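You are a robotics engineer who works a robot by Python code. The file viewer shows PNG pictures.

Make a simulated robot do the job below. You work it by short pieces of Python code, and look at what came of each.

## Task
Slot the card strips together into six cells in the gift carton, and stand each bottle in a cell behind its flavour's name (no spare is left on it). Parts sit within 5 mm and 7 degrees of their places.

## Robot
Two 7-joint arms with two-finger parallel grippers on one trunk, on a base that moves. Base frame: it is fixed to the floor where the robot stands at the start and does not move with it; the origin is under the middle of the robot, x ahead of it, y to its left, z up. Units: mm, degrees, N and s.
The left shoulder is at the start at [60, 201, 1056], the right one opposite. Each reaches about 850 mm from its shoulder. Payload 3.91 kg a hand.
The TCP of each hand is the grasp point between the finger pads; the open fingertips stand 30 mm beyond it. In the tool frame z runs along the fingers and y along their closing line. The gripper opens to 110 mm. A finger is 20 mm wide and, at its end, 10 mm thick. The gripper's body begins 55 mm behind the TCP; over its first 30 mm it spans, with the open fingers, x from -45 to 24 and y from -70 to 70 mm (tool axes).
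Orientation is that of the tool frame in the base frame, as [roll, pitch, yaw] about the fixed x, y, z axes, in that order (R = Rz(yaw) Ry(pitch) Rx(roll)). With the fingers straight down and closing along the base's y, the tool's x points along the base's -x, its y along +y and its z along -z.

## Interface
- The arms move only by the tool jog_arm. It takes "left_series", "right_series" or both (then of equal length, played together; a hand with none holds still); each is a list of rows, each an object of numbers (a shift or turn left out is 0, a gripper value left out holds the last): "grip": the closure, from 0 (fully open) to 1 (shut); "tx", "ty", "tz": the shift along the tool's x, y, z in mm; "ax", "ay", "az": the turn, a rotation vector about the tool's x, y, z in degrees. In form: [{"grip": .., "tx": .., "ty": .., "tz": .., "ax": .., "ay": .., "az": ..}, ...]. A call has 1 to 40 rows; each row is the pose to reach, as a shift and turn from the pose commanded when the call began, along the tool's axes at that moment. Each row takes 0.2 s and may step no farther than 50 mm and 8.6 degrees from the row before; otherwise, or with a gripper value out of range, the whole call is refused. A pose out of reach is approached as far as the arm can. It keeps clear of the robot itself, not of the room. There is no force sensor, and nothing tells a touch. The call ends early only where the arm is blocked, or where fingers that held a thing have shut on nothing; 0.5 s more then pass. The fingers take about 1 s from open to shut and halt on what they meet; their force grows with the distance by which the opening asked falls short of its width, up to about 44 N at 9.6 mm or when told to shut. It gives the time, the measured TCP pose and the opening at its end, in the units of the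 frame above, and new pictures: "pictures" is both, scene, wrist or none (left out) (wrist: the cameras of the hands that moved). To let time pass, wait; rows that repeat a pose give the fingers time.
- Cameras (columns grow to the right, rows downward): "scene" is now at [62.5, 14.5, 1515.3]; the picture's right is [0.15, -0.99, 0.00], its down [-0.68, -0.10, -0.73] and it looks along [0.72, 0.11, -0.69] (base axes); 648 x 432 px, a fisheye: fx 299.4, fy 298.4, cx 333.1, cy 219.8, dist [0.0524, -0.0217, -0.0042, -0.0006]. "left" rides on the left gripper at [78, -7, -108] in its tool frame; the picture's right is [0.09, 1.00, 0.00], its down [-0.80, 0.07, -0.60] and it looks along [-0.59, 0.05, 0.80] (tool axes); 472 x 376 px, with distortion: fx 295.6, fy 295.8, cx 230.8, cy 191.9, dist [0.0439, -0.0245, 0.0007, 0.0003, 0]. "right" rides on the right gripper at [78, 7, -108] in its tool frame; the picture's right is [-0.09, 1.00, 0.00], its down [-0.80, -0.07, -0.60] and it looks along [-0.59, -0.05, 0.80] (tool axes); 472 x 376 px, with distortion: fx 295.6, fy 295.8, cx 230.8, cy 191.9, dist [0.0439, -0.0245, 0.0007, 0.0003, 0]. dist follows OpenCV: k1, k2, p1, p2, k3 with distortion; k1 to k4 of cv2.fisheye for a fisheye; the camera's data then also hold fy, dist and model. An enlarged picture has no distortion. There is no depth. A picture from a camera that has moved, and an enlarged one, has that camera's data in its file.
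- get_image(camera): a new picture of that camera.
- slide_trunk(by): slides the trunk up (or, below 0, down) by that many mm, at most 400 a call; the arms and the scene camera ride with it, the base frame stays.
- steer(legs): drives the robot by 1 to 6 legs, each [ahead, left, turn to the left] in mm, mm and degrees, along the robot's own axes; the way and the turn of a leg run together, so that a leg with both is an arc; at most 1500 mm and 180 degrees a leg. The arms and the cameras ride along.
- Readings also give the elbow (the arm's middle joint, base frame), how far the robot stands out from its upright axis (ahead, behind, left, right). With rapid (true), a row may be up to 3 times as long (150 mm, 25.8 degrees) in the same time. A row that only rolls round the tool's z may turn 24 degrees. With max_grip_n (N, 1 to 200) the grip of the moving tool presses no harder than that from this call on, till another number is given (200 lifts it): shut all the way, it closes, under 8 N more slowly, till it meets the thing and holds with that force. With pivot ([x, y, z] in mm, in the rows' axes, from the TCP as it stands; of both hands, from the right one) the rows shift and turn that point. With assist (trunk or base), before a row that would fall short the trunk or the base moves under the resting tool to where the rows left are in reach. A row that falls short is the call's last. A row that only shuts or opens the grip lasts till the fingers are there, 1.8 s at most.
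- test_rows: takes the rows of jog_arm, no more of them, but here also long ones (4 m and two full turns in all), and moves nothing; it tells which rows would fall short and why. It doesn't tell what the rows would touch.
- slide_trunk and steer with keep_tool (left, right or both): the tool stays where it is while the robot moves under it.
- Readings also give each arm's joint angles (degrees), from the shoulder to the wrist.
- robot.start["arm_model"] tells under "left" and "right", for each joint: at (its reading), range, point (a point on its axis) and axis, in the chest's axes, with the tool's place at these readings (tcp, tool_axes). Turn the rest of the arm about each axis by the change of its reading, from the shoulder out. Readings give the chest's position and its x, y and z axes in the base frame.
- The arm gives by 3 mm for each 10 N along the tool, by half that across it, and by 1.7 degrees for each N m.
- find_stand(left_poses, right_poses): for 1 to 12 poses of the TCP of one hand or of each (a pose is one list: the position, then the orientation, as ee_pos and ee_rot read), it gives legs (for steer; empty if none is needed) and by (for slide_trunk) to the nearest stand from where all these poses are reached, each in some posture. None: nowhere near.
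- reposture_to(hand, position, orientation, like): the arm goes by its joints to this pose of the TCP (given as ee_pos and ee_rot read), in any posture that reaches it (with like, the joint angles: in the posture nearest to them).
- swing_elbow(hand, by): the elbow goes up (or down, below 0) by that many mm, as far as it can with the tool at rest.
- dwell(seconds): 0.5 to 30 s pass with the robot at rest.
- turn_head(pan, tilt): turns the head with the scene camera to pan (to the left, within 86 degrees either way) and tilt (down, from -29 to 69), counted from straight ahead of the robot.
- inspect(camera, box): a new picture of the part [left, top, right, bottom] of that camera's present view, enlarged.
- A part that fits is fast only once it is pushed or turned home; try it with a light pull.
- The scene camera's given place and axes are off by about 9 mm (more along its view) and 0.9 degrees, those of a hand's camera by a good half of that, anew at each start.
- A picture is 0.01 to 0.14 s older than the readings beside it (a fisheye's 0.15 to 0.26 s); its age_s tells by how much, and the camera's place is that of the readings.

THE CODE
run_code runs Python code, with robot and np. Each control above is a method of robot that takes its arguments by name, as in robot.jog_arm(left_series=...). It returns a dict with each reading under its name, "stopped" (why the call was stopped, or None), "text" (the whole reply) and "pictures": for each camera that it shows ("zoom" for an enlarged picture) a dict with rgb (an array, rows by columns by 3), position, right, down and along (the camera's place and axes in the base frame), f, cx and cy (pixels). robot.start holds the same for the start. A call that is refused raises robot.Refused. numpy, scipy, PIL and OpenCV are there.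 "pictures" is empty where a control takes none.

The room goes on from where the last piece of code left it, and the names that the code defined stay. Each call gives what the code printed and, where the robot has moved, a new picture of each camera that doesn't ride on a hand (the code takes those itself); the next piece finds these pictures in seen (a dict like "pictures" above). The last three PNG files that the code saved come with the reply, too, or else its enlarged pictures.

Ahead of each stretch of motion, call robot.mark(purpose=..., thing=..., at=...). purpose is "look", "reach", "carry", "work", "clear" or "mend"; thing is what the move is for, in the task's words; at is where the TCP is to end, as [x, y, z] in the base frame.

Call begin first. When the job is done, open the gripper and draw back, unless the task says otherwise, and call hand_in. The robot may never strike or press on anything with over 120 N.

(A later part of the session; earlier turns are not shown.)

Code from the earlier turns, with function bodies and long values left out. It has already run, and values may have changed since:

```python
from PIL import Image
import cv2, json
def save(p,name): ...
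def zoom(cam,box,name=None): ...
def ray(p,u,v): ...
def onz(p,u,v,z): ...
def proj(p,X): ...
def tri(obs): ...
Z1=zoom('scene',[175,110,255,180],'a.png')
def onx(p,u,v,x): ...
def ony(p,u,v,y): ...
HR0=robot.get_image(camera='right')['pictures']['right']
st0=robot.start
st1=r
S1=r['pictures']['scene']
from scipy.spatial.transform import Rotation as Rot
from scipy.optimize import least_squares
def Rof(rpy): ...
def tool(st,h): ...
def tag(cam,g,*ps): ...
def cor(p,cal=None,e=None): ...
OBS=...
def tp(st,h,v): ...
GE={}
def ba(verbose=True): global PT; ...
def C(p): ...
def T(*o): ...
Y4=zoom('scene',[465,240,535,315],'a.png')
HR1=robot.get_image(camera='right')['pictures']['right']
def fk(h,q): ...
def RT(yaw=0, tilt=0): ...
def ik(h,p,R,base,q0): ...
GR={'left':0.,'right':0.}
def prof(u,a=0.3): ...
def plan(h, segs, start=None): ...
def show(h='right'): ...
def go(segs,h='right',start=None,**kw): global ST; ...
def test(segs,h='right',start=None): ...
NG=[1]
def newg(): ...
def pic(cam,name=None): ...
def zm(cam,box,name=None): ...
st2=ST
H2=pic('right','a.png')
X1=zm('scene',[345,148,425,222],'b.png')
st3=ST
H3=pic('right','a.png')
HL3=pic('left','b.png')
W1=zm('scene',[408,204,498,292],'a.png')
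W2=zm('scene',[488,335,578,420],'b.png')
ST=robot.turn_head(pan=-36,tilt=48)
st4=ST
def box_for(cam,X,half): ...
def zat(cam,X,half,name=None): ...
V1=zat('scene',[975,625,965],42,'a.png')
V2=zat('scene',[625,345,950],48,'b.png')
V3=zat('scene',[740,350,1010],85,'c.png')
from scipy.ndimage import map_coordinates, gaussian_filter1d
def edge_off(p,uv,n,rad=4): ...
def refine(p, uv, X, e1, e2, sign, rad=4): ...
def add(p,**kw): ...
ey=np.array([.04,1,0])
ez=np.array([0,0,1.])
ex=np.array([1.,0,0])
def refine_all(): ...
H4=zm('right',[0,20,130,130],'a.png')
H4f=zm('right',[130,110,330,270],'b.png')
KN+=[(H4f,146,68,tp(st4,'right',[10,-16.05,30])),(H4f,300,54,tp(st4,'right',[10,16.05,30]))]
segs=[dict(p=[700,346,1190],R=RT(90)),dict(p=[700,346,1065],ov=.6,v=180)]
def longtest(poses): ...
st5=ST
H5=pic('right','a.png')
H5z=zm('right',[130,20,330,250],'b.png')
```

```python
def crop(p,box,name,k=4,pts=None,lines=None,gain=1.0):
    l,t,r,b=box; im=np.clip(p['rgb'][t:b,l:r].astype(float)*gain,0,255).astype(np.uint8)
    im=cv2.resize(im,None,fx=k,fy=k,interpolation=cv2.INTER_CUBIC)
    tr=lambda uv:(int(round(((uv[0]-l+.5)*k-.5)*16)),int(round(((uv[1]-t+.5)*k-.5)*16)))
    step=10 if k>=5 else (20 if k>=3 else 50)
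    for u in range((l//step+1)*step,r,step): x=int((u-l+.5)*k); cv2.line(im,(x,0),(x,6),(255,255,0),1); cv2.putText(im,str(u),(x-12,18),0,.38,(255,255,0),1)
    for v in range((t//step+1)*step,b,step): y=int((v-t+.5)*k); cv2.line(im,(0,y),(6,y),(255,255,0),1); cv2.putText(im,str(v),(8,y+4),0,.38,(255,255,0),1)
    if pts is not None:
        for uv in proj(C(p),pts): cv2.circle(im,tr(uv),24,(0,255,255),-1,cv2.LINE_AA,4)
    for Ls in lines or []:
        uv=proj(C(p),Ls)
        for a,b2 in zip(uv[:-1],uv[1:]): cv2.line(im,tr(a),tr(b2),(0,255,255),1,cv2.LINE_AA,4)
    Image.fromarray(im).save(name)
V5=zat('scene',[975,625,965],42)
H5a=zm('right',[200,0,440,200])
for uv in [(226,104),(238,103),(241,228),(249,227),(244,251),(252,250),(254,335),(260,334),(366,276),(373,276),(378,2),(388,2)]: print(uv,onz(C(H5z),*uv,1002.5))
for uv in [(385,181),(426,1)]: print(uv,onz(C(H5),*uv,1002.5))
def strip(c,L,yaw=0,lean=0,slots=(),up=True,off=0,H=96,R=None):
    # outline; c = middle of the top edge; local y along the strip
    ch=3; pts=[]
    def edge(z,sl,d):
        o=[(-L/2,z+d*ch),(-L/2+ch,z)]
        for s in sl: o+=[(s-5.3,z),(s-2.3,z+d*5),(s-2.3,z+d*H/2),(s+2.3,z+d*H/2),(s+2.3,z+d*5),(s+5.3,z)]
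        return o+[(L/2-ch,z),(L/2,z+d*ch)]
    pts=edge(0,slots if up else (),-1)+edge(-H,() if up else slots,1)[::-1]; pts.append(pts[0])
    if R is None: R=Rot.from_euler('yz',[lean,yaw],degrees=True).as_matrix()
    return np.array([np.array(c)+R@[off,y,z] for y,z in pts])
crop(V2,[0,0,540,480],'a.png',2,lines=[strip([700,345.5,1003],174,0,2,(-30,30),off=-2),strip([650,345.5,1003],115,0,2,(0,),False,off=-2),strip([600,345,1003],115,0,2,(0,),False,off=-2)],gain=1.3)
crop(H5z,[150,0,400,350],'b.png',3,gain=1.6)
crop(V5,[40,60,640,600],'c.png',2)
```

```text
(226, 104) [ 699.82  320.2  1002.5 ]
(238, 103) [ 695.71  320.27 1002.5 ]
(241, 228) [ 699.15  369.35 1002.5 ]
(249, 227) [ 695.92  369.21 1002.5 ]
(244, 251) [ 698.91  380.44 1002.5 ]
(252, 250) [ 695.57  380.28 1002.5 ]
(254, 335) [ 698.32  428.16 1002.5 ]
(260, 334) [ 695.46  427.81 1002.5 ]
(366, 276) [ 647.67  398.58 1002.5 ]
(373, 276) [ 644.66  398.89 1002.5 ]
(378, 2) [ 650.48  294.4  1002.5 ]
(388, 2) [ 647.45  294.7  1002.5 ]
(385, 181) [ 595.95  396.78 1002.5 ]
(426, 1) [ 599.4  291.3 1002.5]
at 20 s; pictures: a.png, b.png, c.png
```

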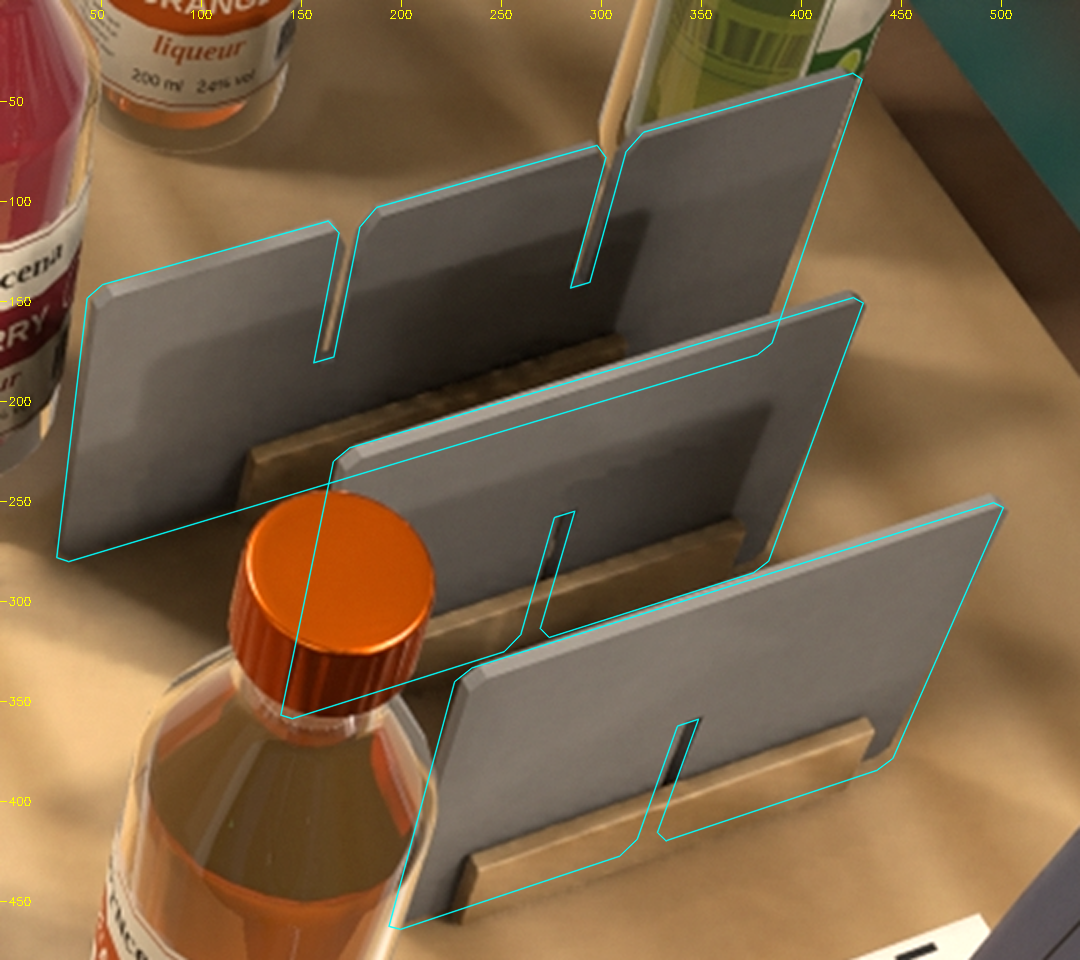

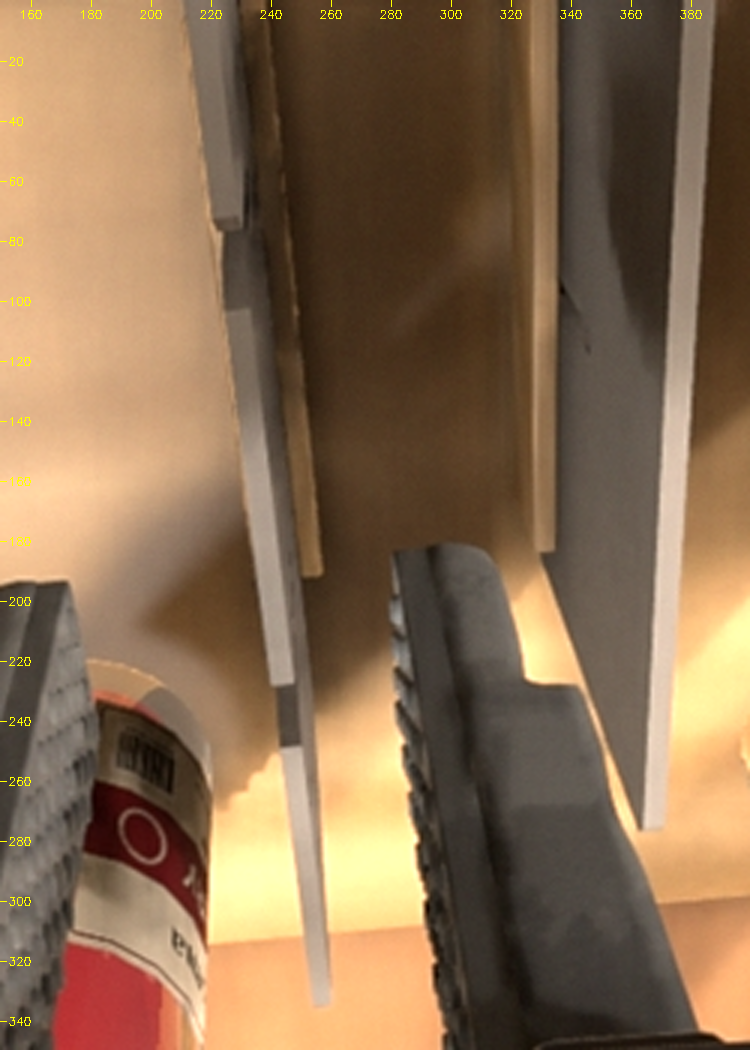

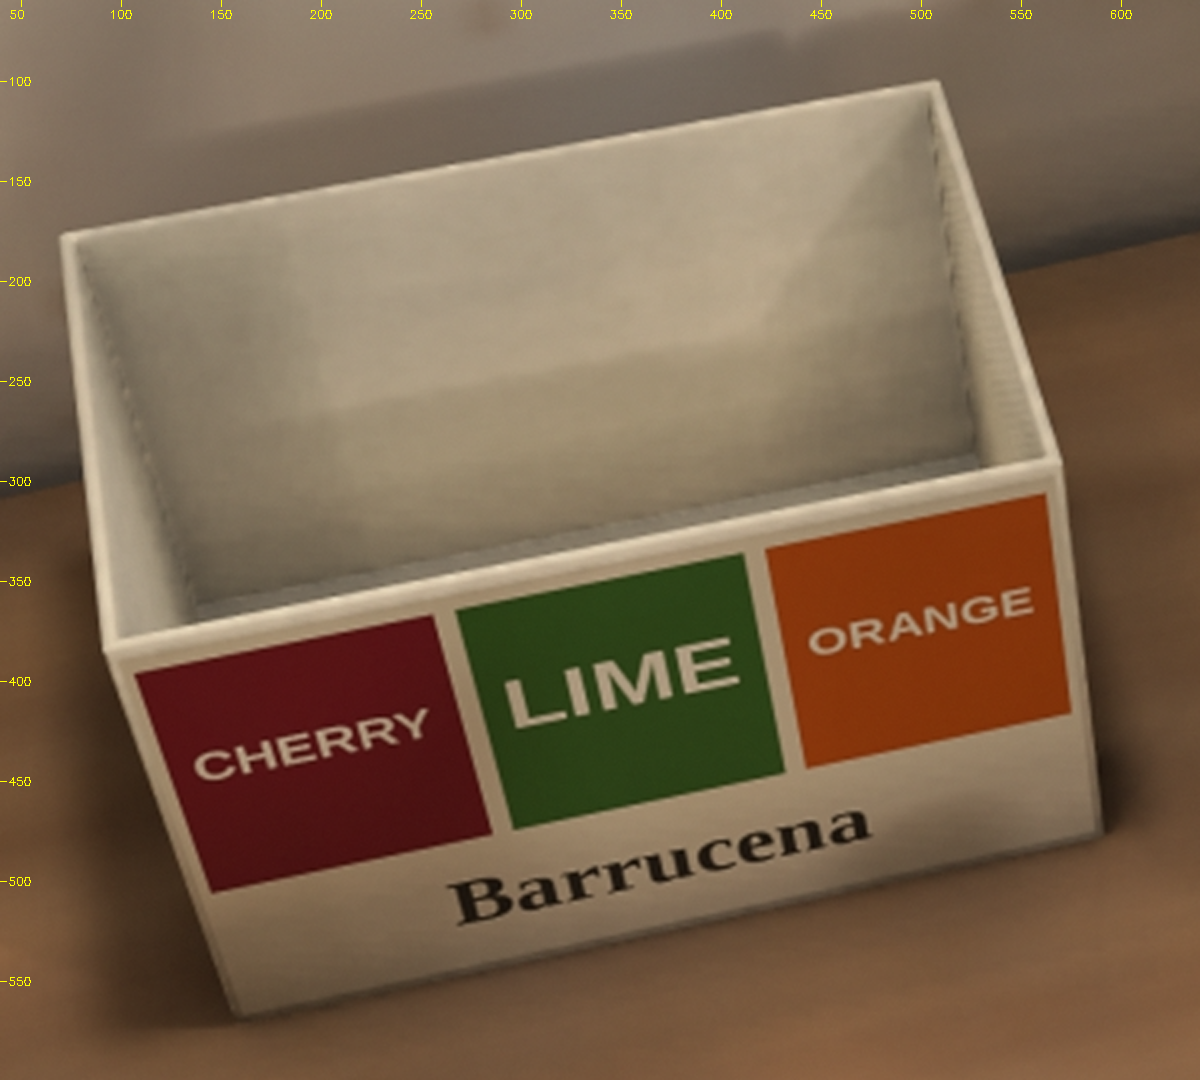

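```python
def axes(p):
    A=np.stack([p['right'],p['down'],p['along']],1).astype(float); u,s,vt=np.linalg.svd(A); return u@vt
ts=[];rs=[]
for p,st in [(HR0,st0),(HR1,st1),(H2,st2),(H3,st3),(H5,st5)]:
    P,R=tool(st,'right'); ts.append(R.T@(p['position']-P)); rs.append(Rot.from_matrix(R.T@axes(p))); print(ts[-1],rs[-1].as_euler('xyz',degrees=True))
TC=np.mean(ts,0); RC=Rot.concatenate(rs).mean().as_matrix()
def ctool(p):
    R=axes(p)@RC.T; return np.array(p['position'])-R@TC,R
def rpy(R): return Rot.from_matrix(R).as_euler('xyz',degrees=True)
for p in (HR0,HR1,H2,H3,H5): print(ctool(p)[0],rpy(ctool(p)[1]))
print(HL3['position'],pic('left')['position'],S1['position'],X1['position'],V1['position'],V5['position'],V1['along']*100,V5['along']*100)
```

```text
[  76.69    6.   -108.27] [-36.5   -0.    95.07]
[  76.4     7.35 -107.98] [-36.43   0.06  94.99]
[  77.59    7.32 -108.48] [-36.46  -0.09  94.99]
[  76.74    8.86 -109.42] [-36.58  -0.05  95.07]
[  77.42    8.85 -108.38] [-36.29   0.13  95.13]
[ 375.87  -26.82 1252.73] [-179.99   -0.05  179.98]
[ 528.54  647.24 1252.65] [-179.95   -0.12  179.26]
[ 481.35  498.5  1225.38] [ 179.9    -0.   -100.24]
[ 625.24  613.43 1311.09] [179.77   0.02 -83.62]
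[ 700.68  346.36 1064.66] [179.77  -0.15 -90.18]
[ 382.4 1065.4 1428.4] [ 383.2 1065.2 1429.4] [ 216.2  692.  1515.3] [ 215.6  690.9 1515.3] [ 314.2  654.5 1592.7] [ 314.5  653.8 1592.7] [ 62.66 -23.26 -74.38] [ 62.64 -23.24 -74.4 ]
at 20 s; pictures: none, as the robot has not moved
```

```python
CMD=(np.array([701.0,346.5,1064.8]),Rof([179.85,-0.07,-90.14]))
LOG=[]
def mv(segs,shut=None,**kw):
    global ST,CMD
    rows,poses=plan('right',segs,CMD)
    if shut is not None: rows.append(dict(rows[-1],grip=float(shut)))
    ST=robot.jog_arm(right_series=rows,**kw); GR['right']=rows[-1]['grip']; CMD=poses[-1]; show(); newg()
    P,R=tool(ST,'right'); print('meas-cmd',P-CMD[0],np.degrees(Rot.from_matrix(R@CMD[1].T).as_rotvec()))
    LOG.append((NG[0],CMD,ST))
    if ST['stopped']: print(ST['text']); CMD=(P,R)
    return ST
robot.mark(purpose='reach',thing='long card strip',at=[698,345,996])
mv([dict(p=[698,345,996],R=RT(90.3),w=18,v=120)],shut=1); st6=ST
H6=pic('right','a.png')
H6z=zm('right',[130,0,330,250],'b.png')
U6=zat('scene',[690,346,1000],50,'c.png')
print(ctool(H6)[0],ctool(H6z)[0])
```

```text
t 22.3 stopped None pos [696.4, 344.7, 997.6] rot [-179.7, 0.0, -89.5] w 1.9 q [3.1, 19.3, -43.4, 110.9, -1.8, 40.5, -116.8] elbow [510.4, 433.9, 1439.3] chest [261.9, 691.3, 1140.6]
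meas-cmd [-1.6 -0.3  1.6] [ 0.  -0.3  0.2]
[696.31 344.44 996.63] [696.31 344.44 996.63]
at 22 s; pictures: scene, a.png, b.png, c.png
```

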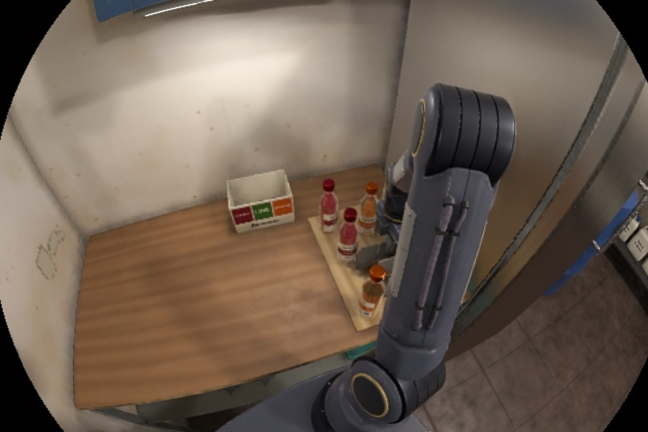

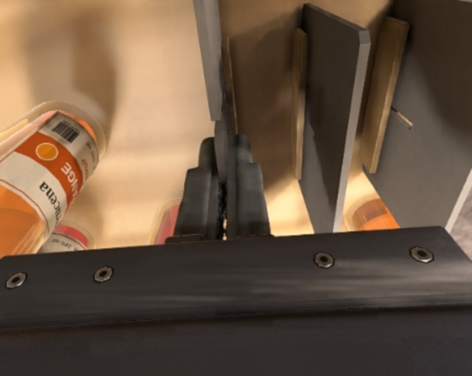

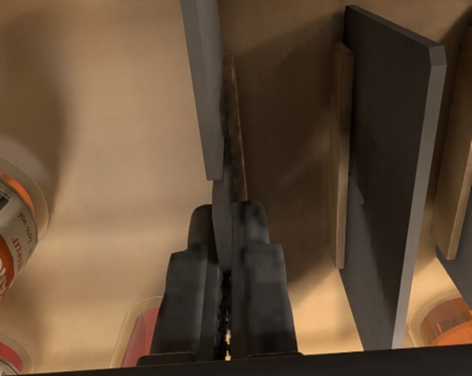

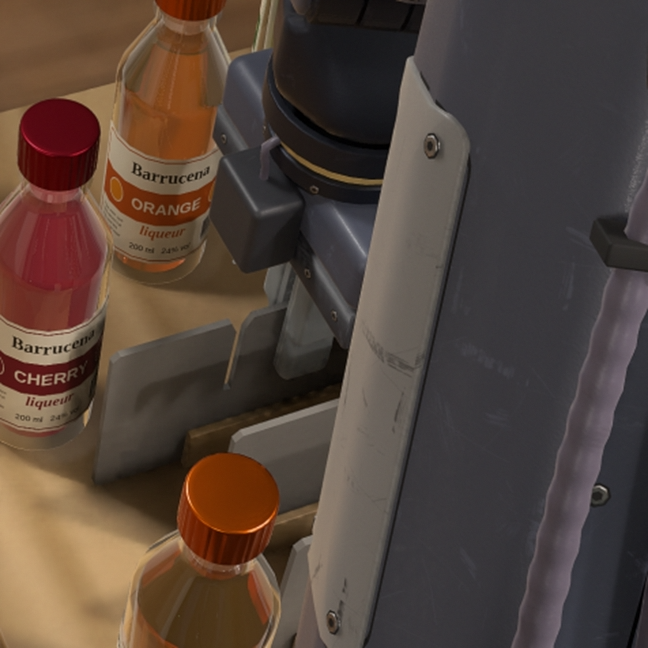

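```python
segs=[dict(p=[698,345,1200]),dict(p=[905,615,1200],R=RT(87.8),ov=.5),dict(p=[966,625.5,1106],ov=.8,v=150)]
ps=test(segs,start=CMD)
for p,R in ps: print(p,end=' ')
```

```text
19 every row is in reach
[698.   345.   999.59] [ 698.   345.  1020.5] [ 698.    345.   1059.36] [ 698.    345.   1102.48] [ 698.    345.   1145.53] [ 698.98  346.27 1181.62] [ 708.64  358.88 1198.18] [ 730.29  387.12 1200.  ] [ 756.46  421.25 1200.  ] [ 782.7   455.47 1200.  ] [ 808.93  489.7  1200.  ] [ 835.17  523.92 1200.  ] [ 862.35  558.3  1198.55] [ 894.    591.81 1187.97] [ 923.04  614.01 1166.63] [ 942.57  621.45 1142.08] [ 956.95  623.94 1119.95] [ 964.67  625.27 1108.04] [ 966.   625.5 1106. ]
at 22 s; pictures: scene
```

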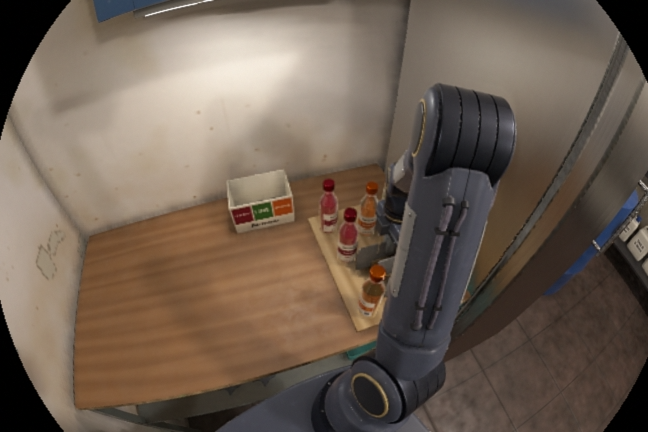

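```python
robot.mark(purpose='carry',thing='long card strip',at=[988.5,624.5,992])
mv(segs); st7=ST
H7=pic('right','a.png')
H7a=zm('right',[40,0,330,230],'b.png'); H7b=zm('right',[220,0,472,230])
U7=zat('scene',[966,625,1030],48,'c.png')
U7l=zat('scene',[966,705,1020],26); U7r=zat('scene',[960,545,1020],26)
print(ctool(H7)[0],rpy(ctool(H7)[1]))
```

```text
t 26.3 stopped None pos [962.8, 626.4, 1108.0] rot [-179.6, 0.0, -92.3] w 1.9 q [-8.4, 58.6, -26.7, 33.5, 2.5, 88.3, -77.9] elbow [651.5, 573.0, 1321.1] chest [262.2, 693.9, 1141.7]
meas-cmd [-3.2  0.9  2. ] [-0.02 -0.4  -0.1 ]
[ 963.99  625.79 1108.14] [-179.56    0.06  -92.22]
at 26 s; pictures: scene, a.png, b.png, c.png
```

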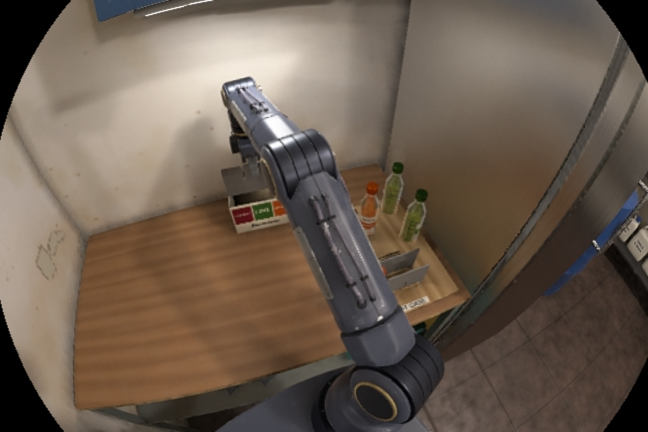

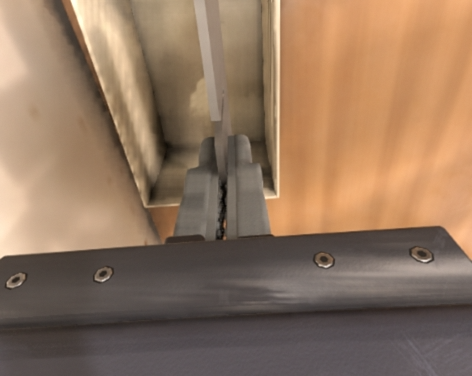

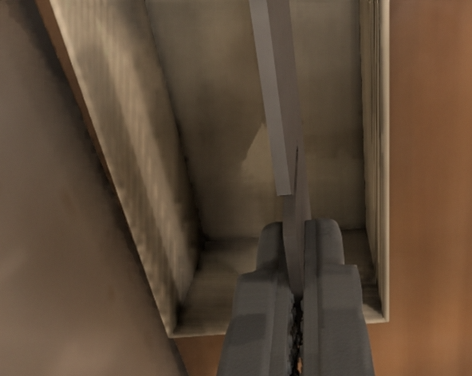

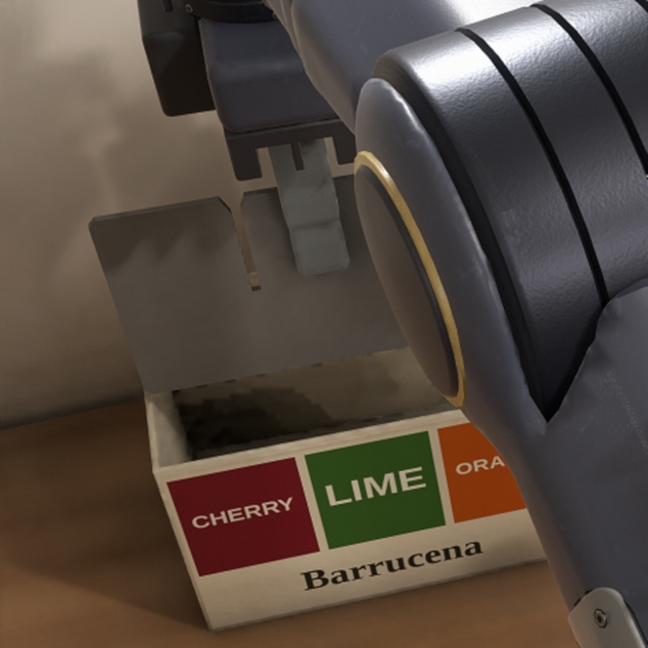

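```python
def autoadd(p,names):
    for n in names:
        uv=proj(cor(p,None,GE.get(p['g'],GE['s4'] if p['cam']=='scene' else None)),PT[n])[0]
        add(p,**{n:(int(round(uv[0])),int(round(uv[1])))})
PAN=[a+b for a in('ch','li','or') for b in('TL','TR','BL','BR')]
autoadd(V5,PAN); autoadd(U7,PAN[:8]+['orTL','orBL'])
add(V5,rBL=(69.,175.5),rBR=(510.,99.),rFR=(570.5,289.),rFL=(90.5,385.))
add(H7a,rBL=(168.,338.),rFL=(389.,322.))
refine_all(); ba(False)
for n in ('rBL','rFL','rFR','rBR','chTL','orTR','cFLb'): print(n,PT[n],[np.round(proj(C(p),PT[n])[0]-[u,v],1).tolist() for p,u,v in OBS[n]])
print(GE['s7'],GE['r7'])
Pm=(ctool(H7)[0]*2+np.array(st7['right_ee_pos']))/3; Rm=ctool(H7)[1]
Rs=Rm@RT(90).T
ol=strip(Pm+Rs@[0,0,6],173,slots=(-29.5,29.5),off=-1.5,H=95,R=Rs)
crop(U7,[60,160,460,520],'a.png',3,lines=[ol],gain=1.6)
crop(U7l,[220,240,400,480],'b.png',5,gain=1.8)
crop(H7a,[140,240,420,360],'c.png',4,gain=1.5)
```

```text
{'scene': array([ 6.46, -3.26, 13.38, -0.31,  0.43, -1.31]), 'left': array([-0.72, -2.99, -3.44,  0.48, -0.12, -0.72]), 'right': array([ 0.6 , -1.14,  1.3 , -0.44,  0.08,  0.36])} rms 0.5064152638072923
rBL [1052.75  711.24 1007.46] [[0.3, -1.3], [-0.7, -0.9], [0.0, -0.0], [-0.5, -0.1], [1.2, 0.5], [0.8, -0.2]]
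rFL [ 931.42  716.03 1007.53] [[0.0, 0.2], [-0.2, 1.2], [-0.1, 0.3], [-0.7, -1.8], [1.5, -0.8], [-0.7, 0.5]]
rFR [ 924.19  536.41 1007.64] [[-0.7, -0.8], [-0.4, -0.7], [0.3, 1.3], [1.2, 1.3]]
rBR [1045.38  531.82 1007.66] [[-0.1, -0.1], [-0.4, 1.1], [0.7, -0.3], [-0.0, -0.2]]
chTL [ 929.92  712.08 1001.43] [[0.2, -0.1], [0.1, 0.3], [0.2, 0.1], [0.1, 0.0], [0.0, 0.4], [-0.4, -0.1], [0.2, -0.2]]
orTR [ 923.39  540.33 1001.48] [[0.5, -0.2], [0.1, -0.0], [0.6, 0.1], [0.3, 0.0], [-4.2, 0.4]]
cFLb [929.34 715.11 900.89] [[0.0, 0.6], [-0.0, -0.1], [-0.8, 1.1], [0.3, -0.3], [0.0, -1.5]]
[ 0.01  0.02  0.01 -0.01  0.   -0.  ] [ 0.01  0.04  0.06 -0.    0.    0.  ]
at 26 s; pictures: a.png, b.png, c.png
```

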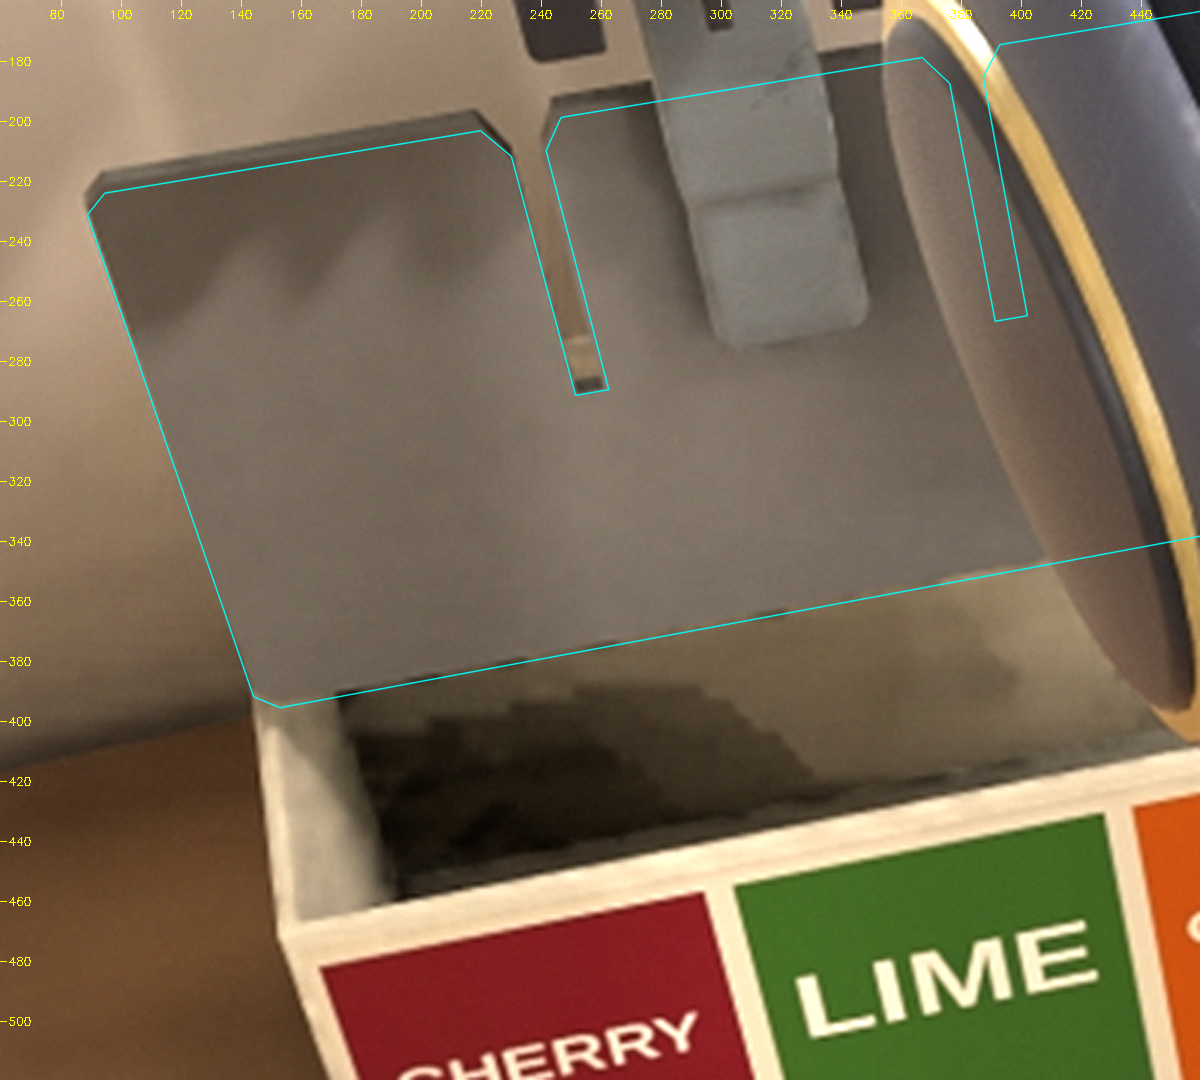

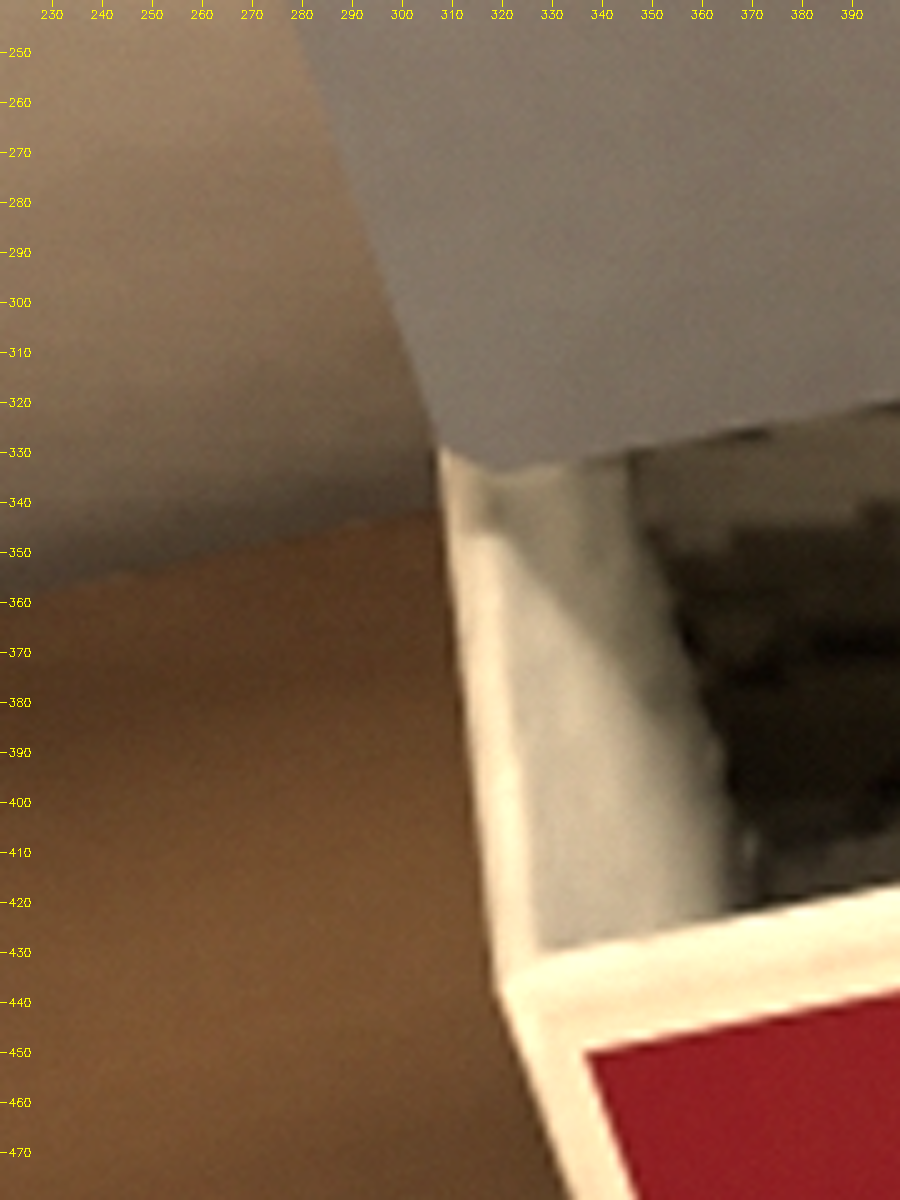

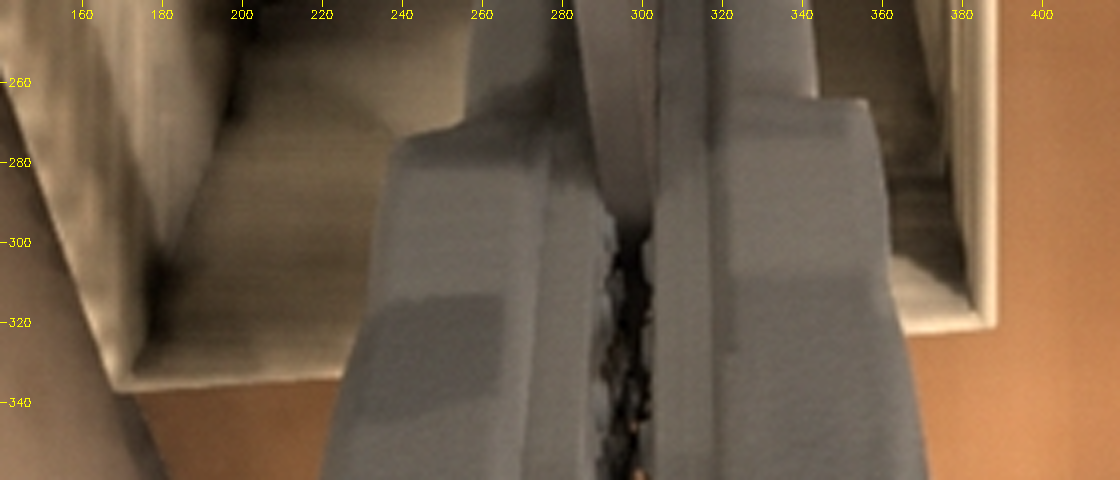

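```python
OBS['orTR']=[o for o in OBS['orTR'] if o[0] is not V5]
CC=np.array([988.4,623.9,0]); CY=-2.25
def cw(x,y,z):
    return CC+Rot.from_euler('z',CY,degrees=True).apply([x,y,z])
def cl(P): return Rot.from_euler('z',-CY,degrees=True).apply(np.array(P)-CC)
def onplane(p,u,v,P0,n):
    o,d=ray(C(p),u,v); return o+d*((P0-o)@n)/(d@n)
nx=cw(1,0,0)-CC
print('floor',cl(onplane(V5,140,362.5,cw(57.7,0,0),nx)),cl(onplane(V5,527,284.5,cw(57.7,0,0),nx)),PT['lBL'])
print(cl(Pm))
CMD=(Pm,Rm)
robot.mark(purpose='carry',thing='long card strip',at=list(cw(0,0,993)))
mv([dict(p=cw(-24,0,1101),R=RT(90+CY),T=.5),dict(p=cw(-22,0,1080),v=40,ov=.2),dict(p=cw(0,0,1025),v=80,ov=.4),dict(p=cw(0,0,997),v=50,ov=.5)]); st8=ST
H8=pic('right','a.png')
H8a=zm('right',[20,40,420,300],'b.png')
U8=zat('scene',[975,625,980],44,'c.png')
print(cl(ctool(H8)[0]),rpy(ctool(H8)[1]),cl(ST['right_ee_pos']))
```

```text
floor [ 57.7   86.33 902.01] [ 57.7  -86.29 903.59] [557.84 397.88 908.57]
[ -24.87    1.12 1108.09]
t 29.8 stopped None pos [990.2, 625.4, 996.1] rot [179.8, 0.2, -92.3] w 1.9 q [-3.2, 69.9, -27.5, 30.0, 6.0, 80.1, -79.3] elbow [683.5, 577.8, 1255.5] chest [262.4, 693.9, 1141.5]
meas-cmd [ 1.8  1.5 -0.9] [ 0.21  0.19 -0.05]
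[  2.08   1.01 996.01] [179.82   0.1  -92.22] [  1.74   1.57 996.1 ]
at 30 s; pictures: scene, a.png, b.png, c.png
```

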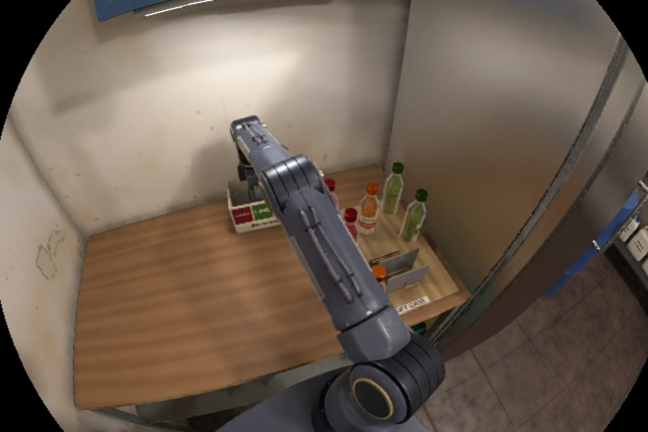

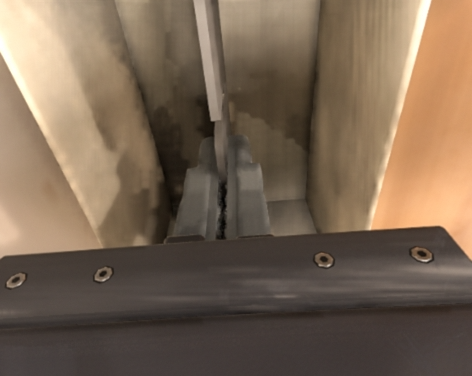

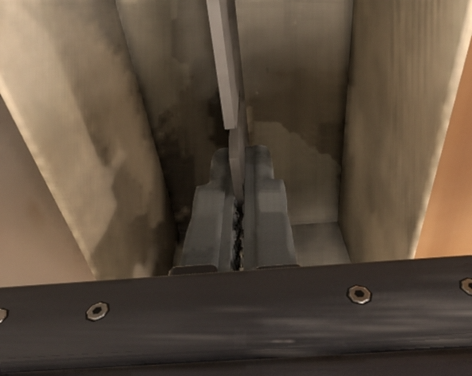

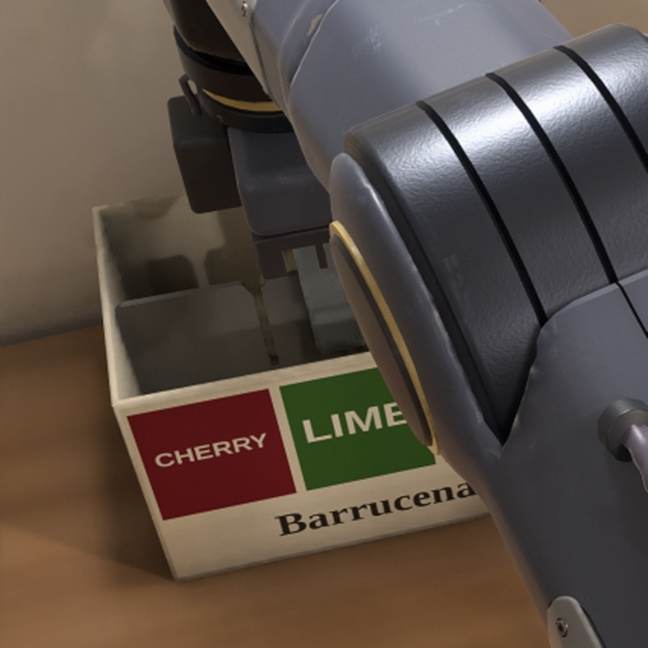

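```python
PL={n:cl(PT[n]) for n in PAN+['rFL','rFR','rBL','rBR']}
GE['s']=(GE['s4']+GE['s5']+GE['s7'])/3
def C(p): return cor(p,None,GE.get(p['g'],GE['s'] if p['cam']=='scene' else None))
def track(p,names,rad=5):
    obs=[]
    for n in names:
        X=cw(*PL[n]); uv=proj(C(p),X)[0]
        e1=-ez if n[2]=='T' else ez; e2=-ey if n[3]=='L' else ey
        uv=refine(p,uv,X,e1,e2,-1,rad); obs.append(refine(p,uv,X,e1,e2,-1,2))
    def f(x):
        P=np.array([cw(*(Rot.from_euler('z',x[2],degrees=True).apply(PL[n])+[x[0],x[1],0])) for n in names])
        return (proj(C(p),P)-obs).ravel()
    s=least_squares(f,[0,0,0.],loss='soft_l1'); print('carton shift',s.x,'res',np.abs(s.fun).max()); return s.x
def rim(z=1007.5,a=60.7,b=89.85): return np.array([cw(a,b,z),cw(a,-b,z),cw(-a,-b,z),cw(-a,b,z),cw(a,b,z)])
def dense(L,n=12): return np.concatenate([np.linspace(a,b,n) for a,b in zip(L[:-1],L[1:])])
track(U8,PAN[:4]+['liTL','liBL'])
for uv in [(2,98),(95,278),(415,257),(470,45)]: print(cl(onz(C(H8a),*uv,1007.5)))
for uv in [(118,2),(168,200),(353,2),(338,221)]: print(cl(onz(C(H8a),*uv,903.5)))
Pm=(ctool(H8)[0]*2+np.array(st8['right_ee_pos']))/3; Rm=ctool(H8)[1]; Rs=Rm@RT(90).T
ol=strip(Pm+Rs@[0,0,6.5],173,slots=(-29.5,29.5),off=-1.5,H=95,R=Rs)
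crop(U8,[80,180,400,440],'a.png',3,lines=[ol,rim()],gain=1.6)
crop(H8,[0,0,472,260],'b.png',2,lines=[dense(rim()),dense(rim(903.5,57.7,86.85))])
```

```text
carton shift [-0.01  1.54 -0.2 ] res 0.3261008306453448
[  62.29  -50.08 1007.5 ]
[  62.1    20.37 1007.5 ]
[ -59.93   21.3  1007.5 ]
[ -59.71  -51.8  1007.5 ]
[ 57.45 -60.85 903.5 ]
[ 59.96  56.06 903.5 ]
[-56.12 -50.3  903.5 ]
[-56.96  85.91 903.5 ]
at 30 s; pictures: a.png, b.png
```

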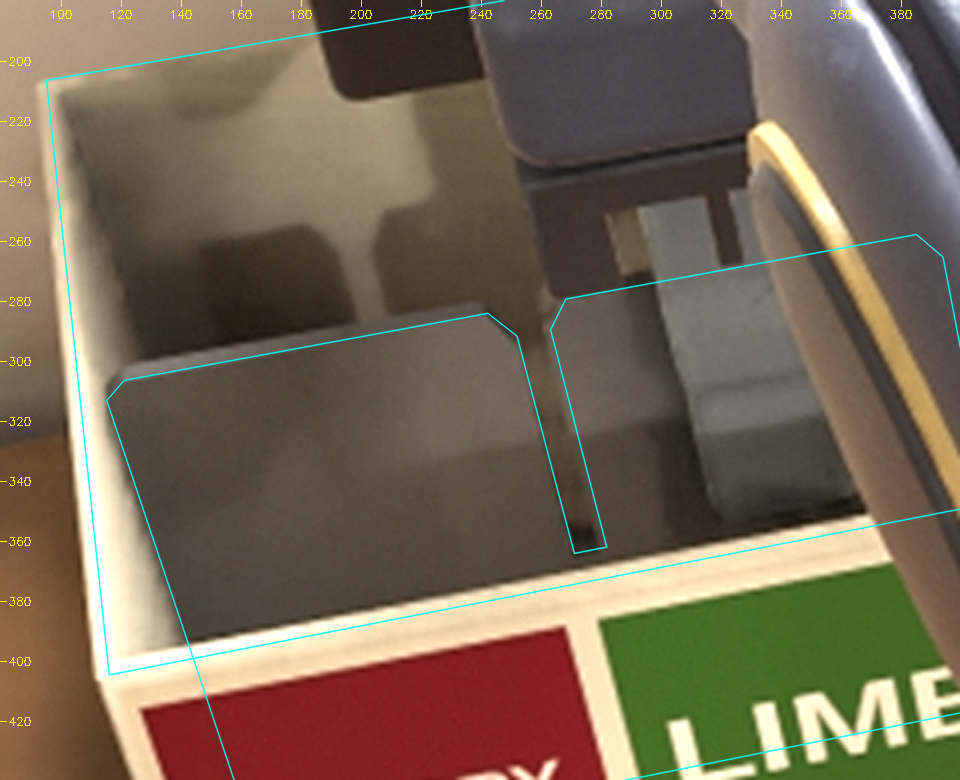

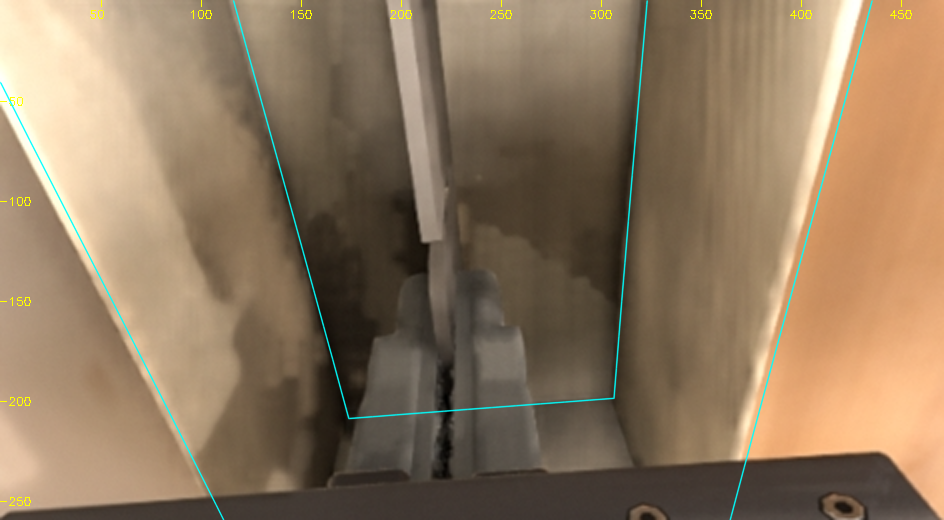

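```python
CC=cw(0.8,1.4,0); CY=-2.3
for uv in [(210,120),(221,120),(193,0),(205,0)]: print(cl(onz(C(H8),*uv,1002.5)))
CMD=(Pm,Rm)
mv([dict(p=cw(0.1,0,991.2),R=RT(90+CY),T=.8)]); st9=ST
H9=pic('right','a.png')
U9=zat('scene',[975,625,980],44,'c.png')
print(cl(ctool(H9)[0]),rpy(ctool(H9)[1]),cl(ST['right_ee_pos']))
track(U9,PAN[:4]+['liTL','liBL'])
crop(H9,[0,0,472,260],'b.png',2,lines=[dense(rim()),dense(rim(903.5,57.7,86.85)),[cw(0,-60,998),cw(0,-20,998)]])
```

```text
[   3.95  -35.21 1002.5 ]
[   0.03  -34.84 1002.5 ]
[   3.94  -70.98 1002.5 ]
[   0.56  -70.68 1002.5 ]
t 31.0 stopped None pos [987.9, 624.0, 991.5] rot [179.9, 0.2, -92.3] w 1.9 q [-3.5, 69.4, -27.5, 32.0, 5.9, 78.6, -79.4] elbow [685.1, 579.0, 1257.7] chest [262.3, 693.9, 1141.5]
meas-cmd [-1.45 -1.26  0.3 ] [0.2  0.09 0.  ]
[ -1.29  -0.93 992.38] [179.9    0.15 -92.27] [ -1.3   -1.32 991.5 ]
carton shift [-0.76  0.13 -0.15] res 0.26732980048285526
at 31 s; pictures: scene, a.png, c.png, b.png
```

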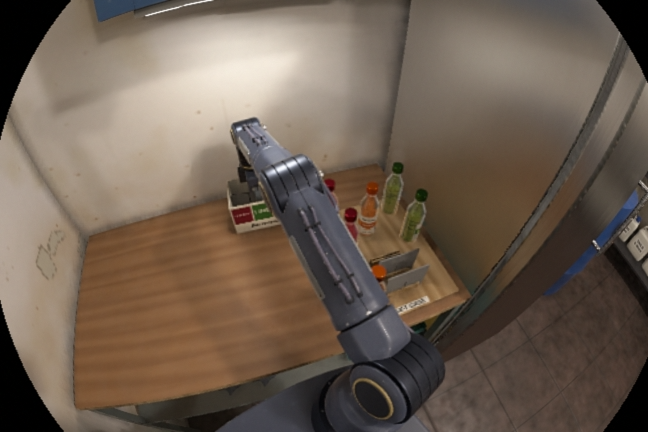

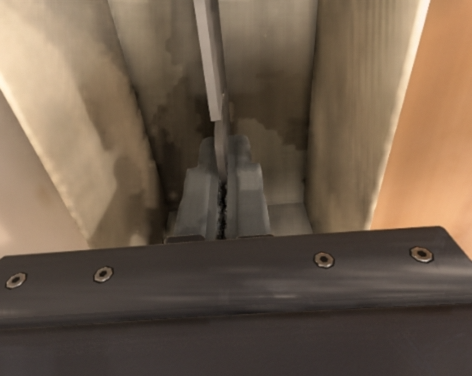

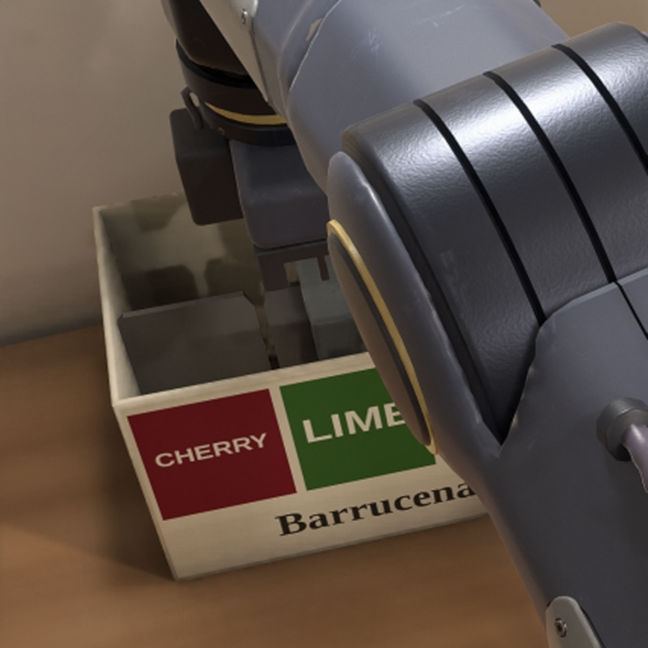

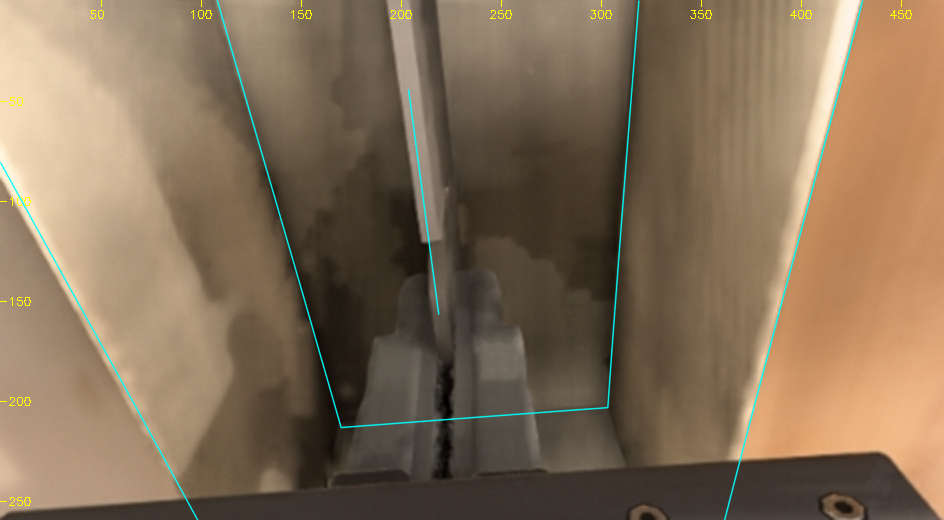

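```python
mv([dict(p=CMD[0]-[0,0,1.3],T=.6)])
U10=zat('scene',[975,625,980],44)
robot.mark(purpose='clear',thing='long card strip',at=list(CMD[0]+[0,0,60]))
def grip(w,**kw):
    global ST
    g=float(np.clip(1-w/110,0,1)); ST=robot.jog_arm(right_series=[dict(grip=g)],**kw); GR['right']=g; show(); newg()
grip(18)
H10=pic('right','a.png')
U11=zat('scene',[975,625,980],44,'b.png')
H10z=zm('right',[140,0,310,240],'c.png')
track(U11,PAN[:4]+['liTL','liBL'])
```

```text
t 31.6 stopped None pos [987.3, 625.5, 991.6] rot [179.8, 0.2, -92.3] w 1.9 q [-3.3, 69.7, -27.4, 31.5, 5.9, 78.9, -79.4] elbow [682.1, 578.1, 1257.1] chest [262.4, 693.8, 1141.5]
meas-cmd [-2.05  0.24  1.7 ] [0.21 0.19 0.  ]
t 32.4 stopped None pos [987.1, 625.5, 991.8] rot [179.8, 0.2, -92.3] w 18.1 q [-3.3, 69.7, -27.4, 31.5, 5.9, 79.0, -79.4] elbow [682.1, 578.1, 1257.1] chest [262.3, 693.9, 1141.5]
carton shift [-0.83  0.13 -0.17] res 0.20895133785498388
at 33 s; pictures: scene, a.png, b.png, c.png
```

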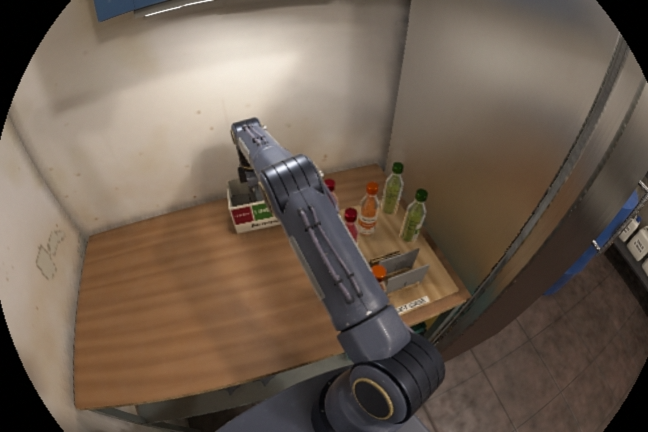

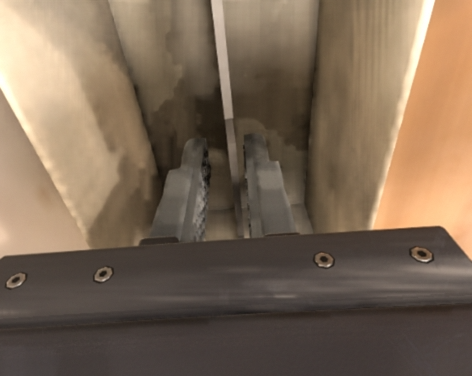

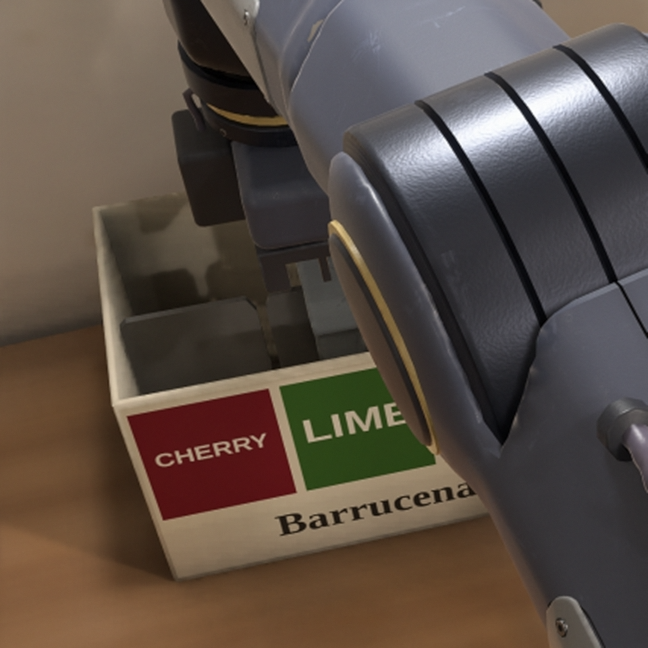

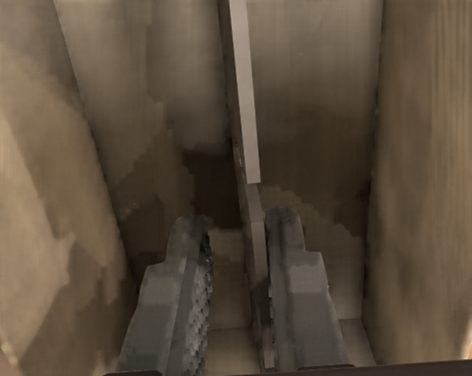

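```python
H11=pic('right','a.png')
H11z=zm('right',[140,0,310,240])
crop(H11z,[150,0,350,376],'b.png',3,gain=1.8)
crop(H10z,[150,0,350,376],'c.png',3,gain=1.8)
U12=zat('scene',[975,625,980],44)
print(H10['age_s'],H10z['age_s'],H11['age_s'])
def shift(a,b,box):
    l,t,r,bb=box; g=lambda p: p['rgb'][t:bb,l:r].astype(np.float32).mean(2)
    M=np.eye(2,3,dtype=np.float32)
    cc,M=cv2.findTransformECC(g(a),g(b),M,cv2.MOTION_TRANSLATION,(3,100,1e-5),None,5); return M[:,2],cc
print('hand',shift(U8,U9,[170,90,320,270]),shift(U9,U10,[170,90,320,270]),shift(U10,U12,[170,90,320,260]))
print('strip',shift(U9,U10,[130,280,270,330]),shift(U10,U11,[130,280,270,330]),shift(U11,U12,[130,280,270,330]))
```

```text
0.02 0.02 0.02
hand (array([ 2.21, 12.56], dtype=float32), 0.9842016531290523) (array([0.98, 1.04], dtype=float32), 0.9973072065438764) (array([0.87, 0.29], dtype=float32), 0.9903480785424615)
strip (array([0.77, 0.96], dtype=float32), 0.9957688206937442) (array([1.21, 3.71], dtype=float32), 0.976550321477352) (array([-0.  ,  0.01], dtype=float32), 0.9996291385062723)
at 33 s; pictures: a.png, b.png, c.png
```

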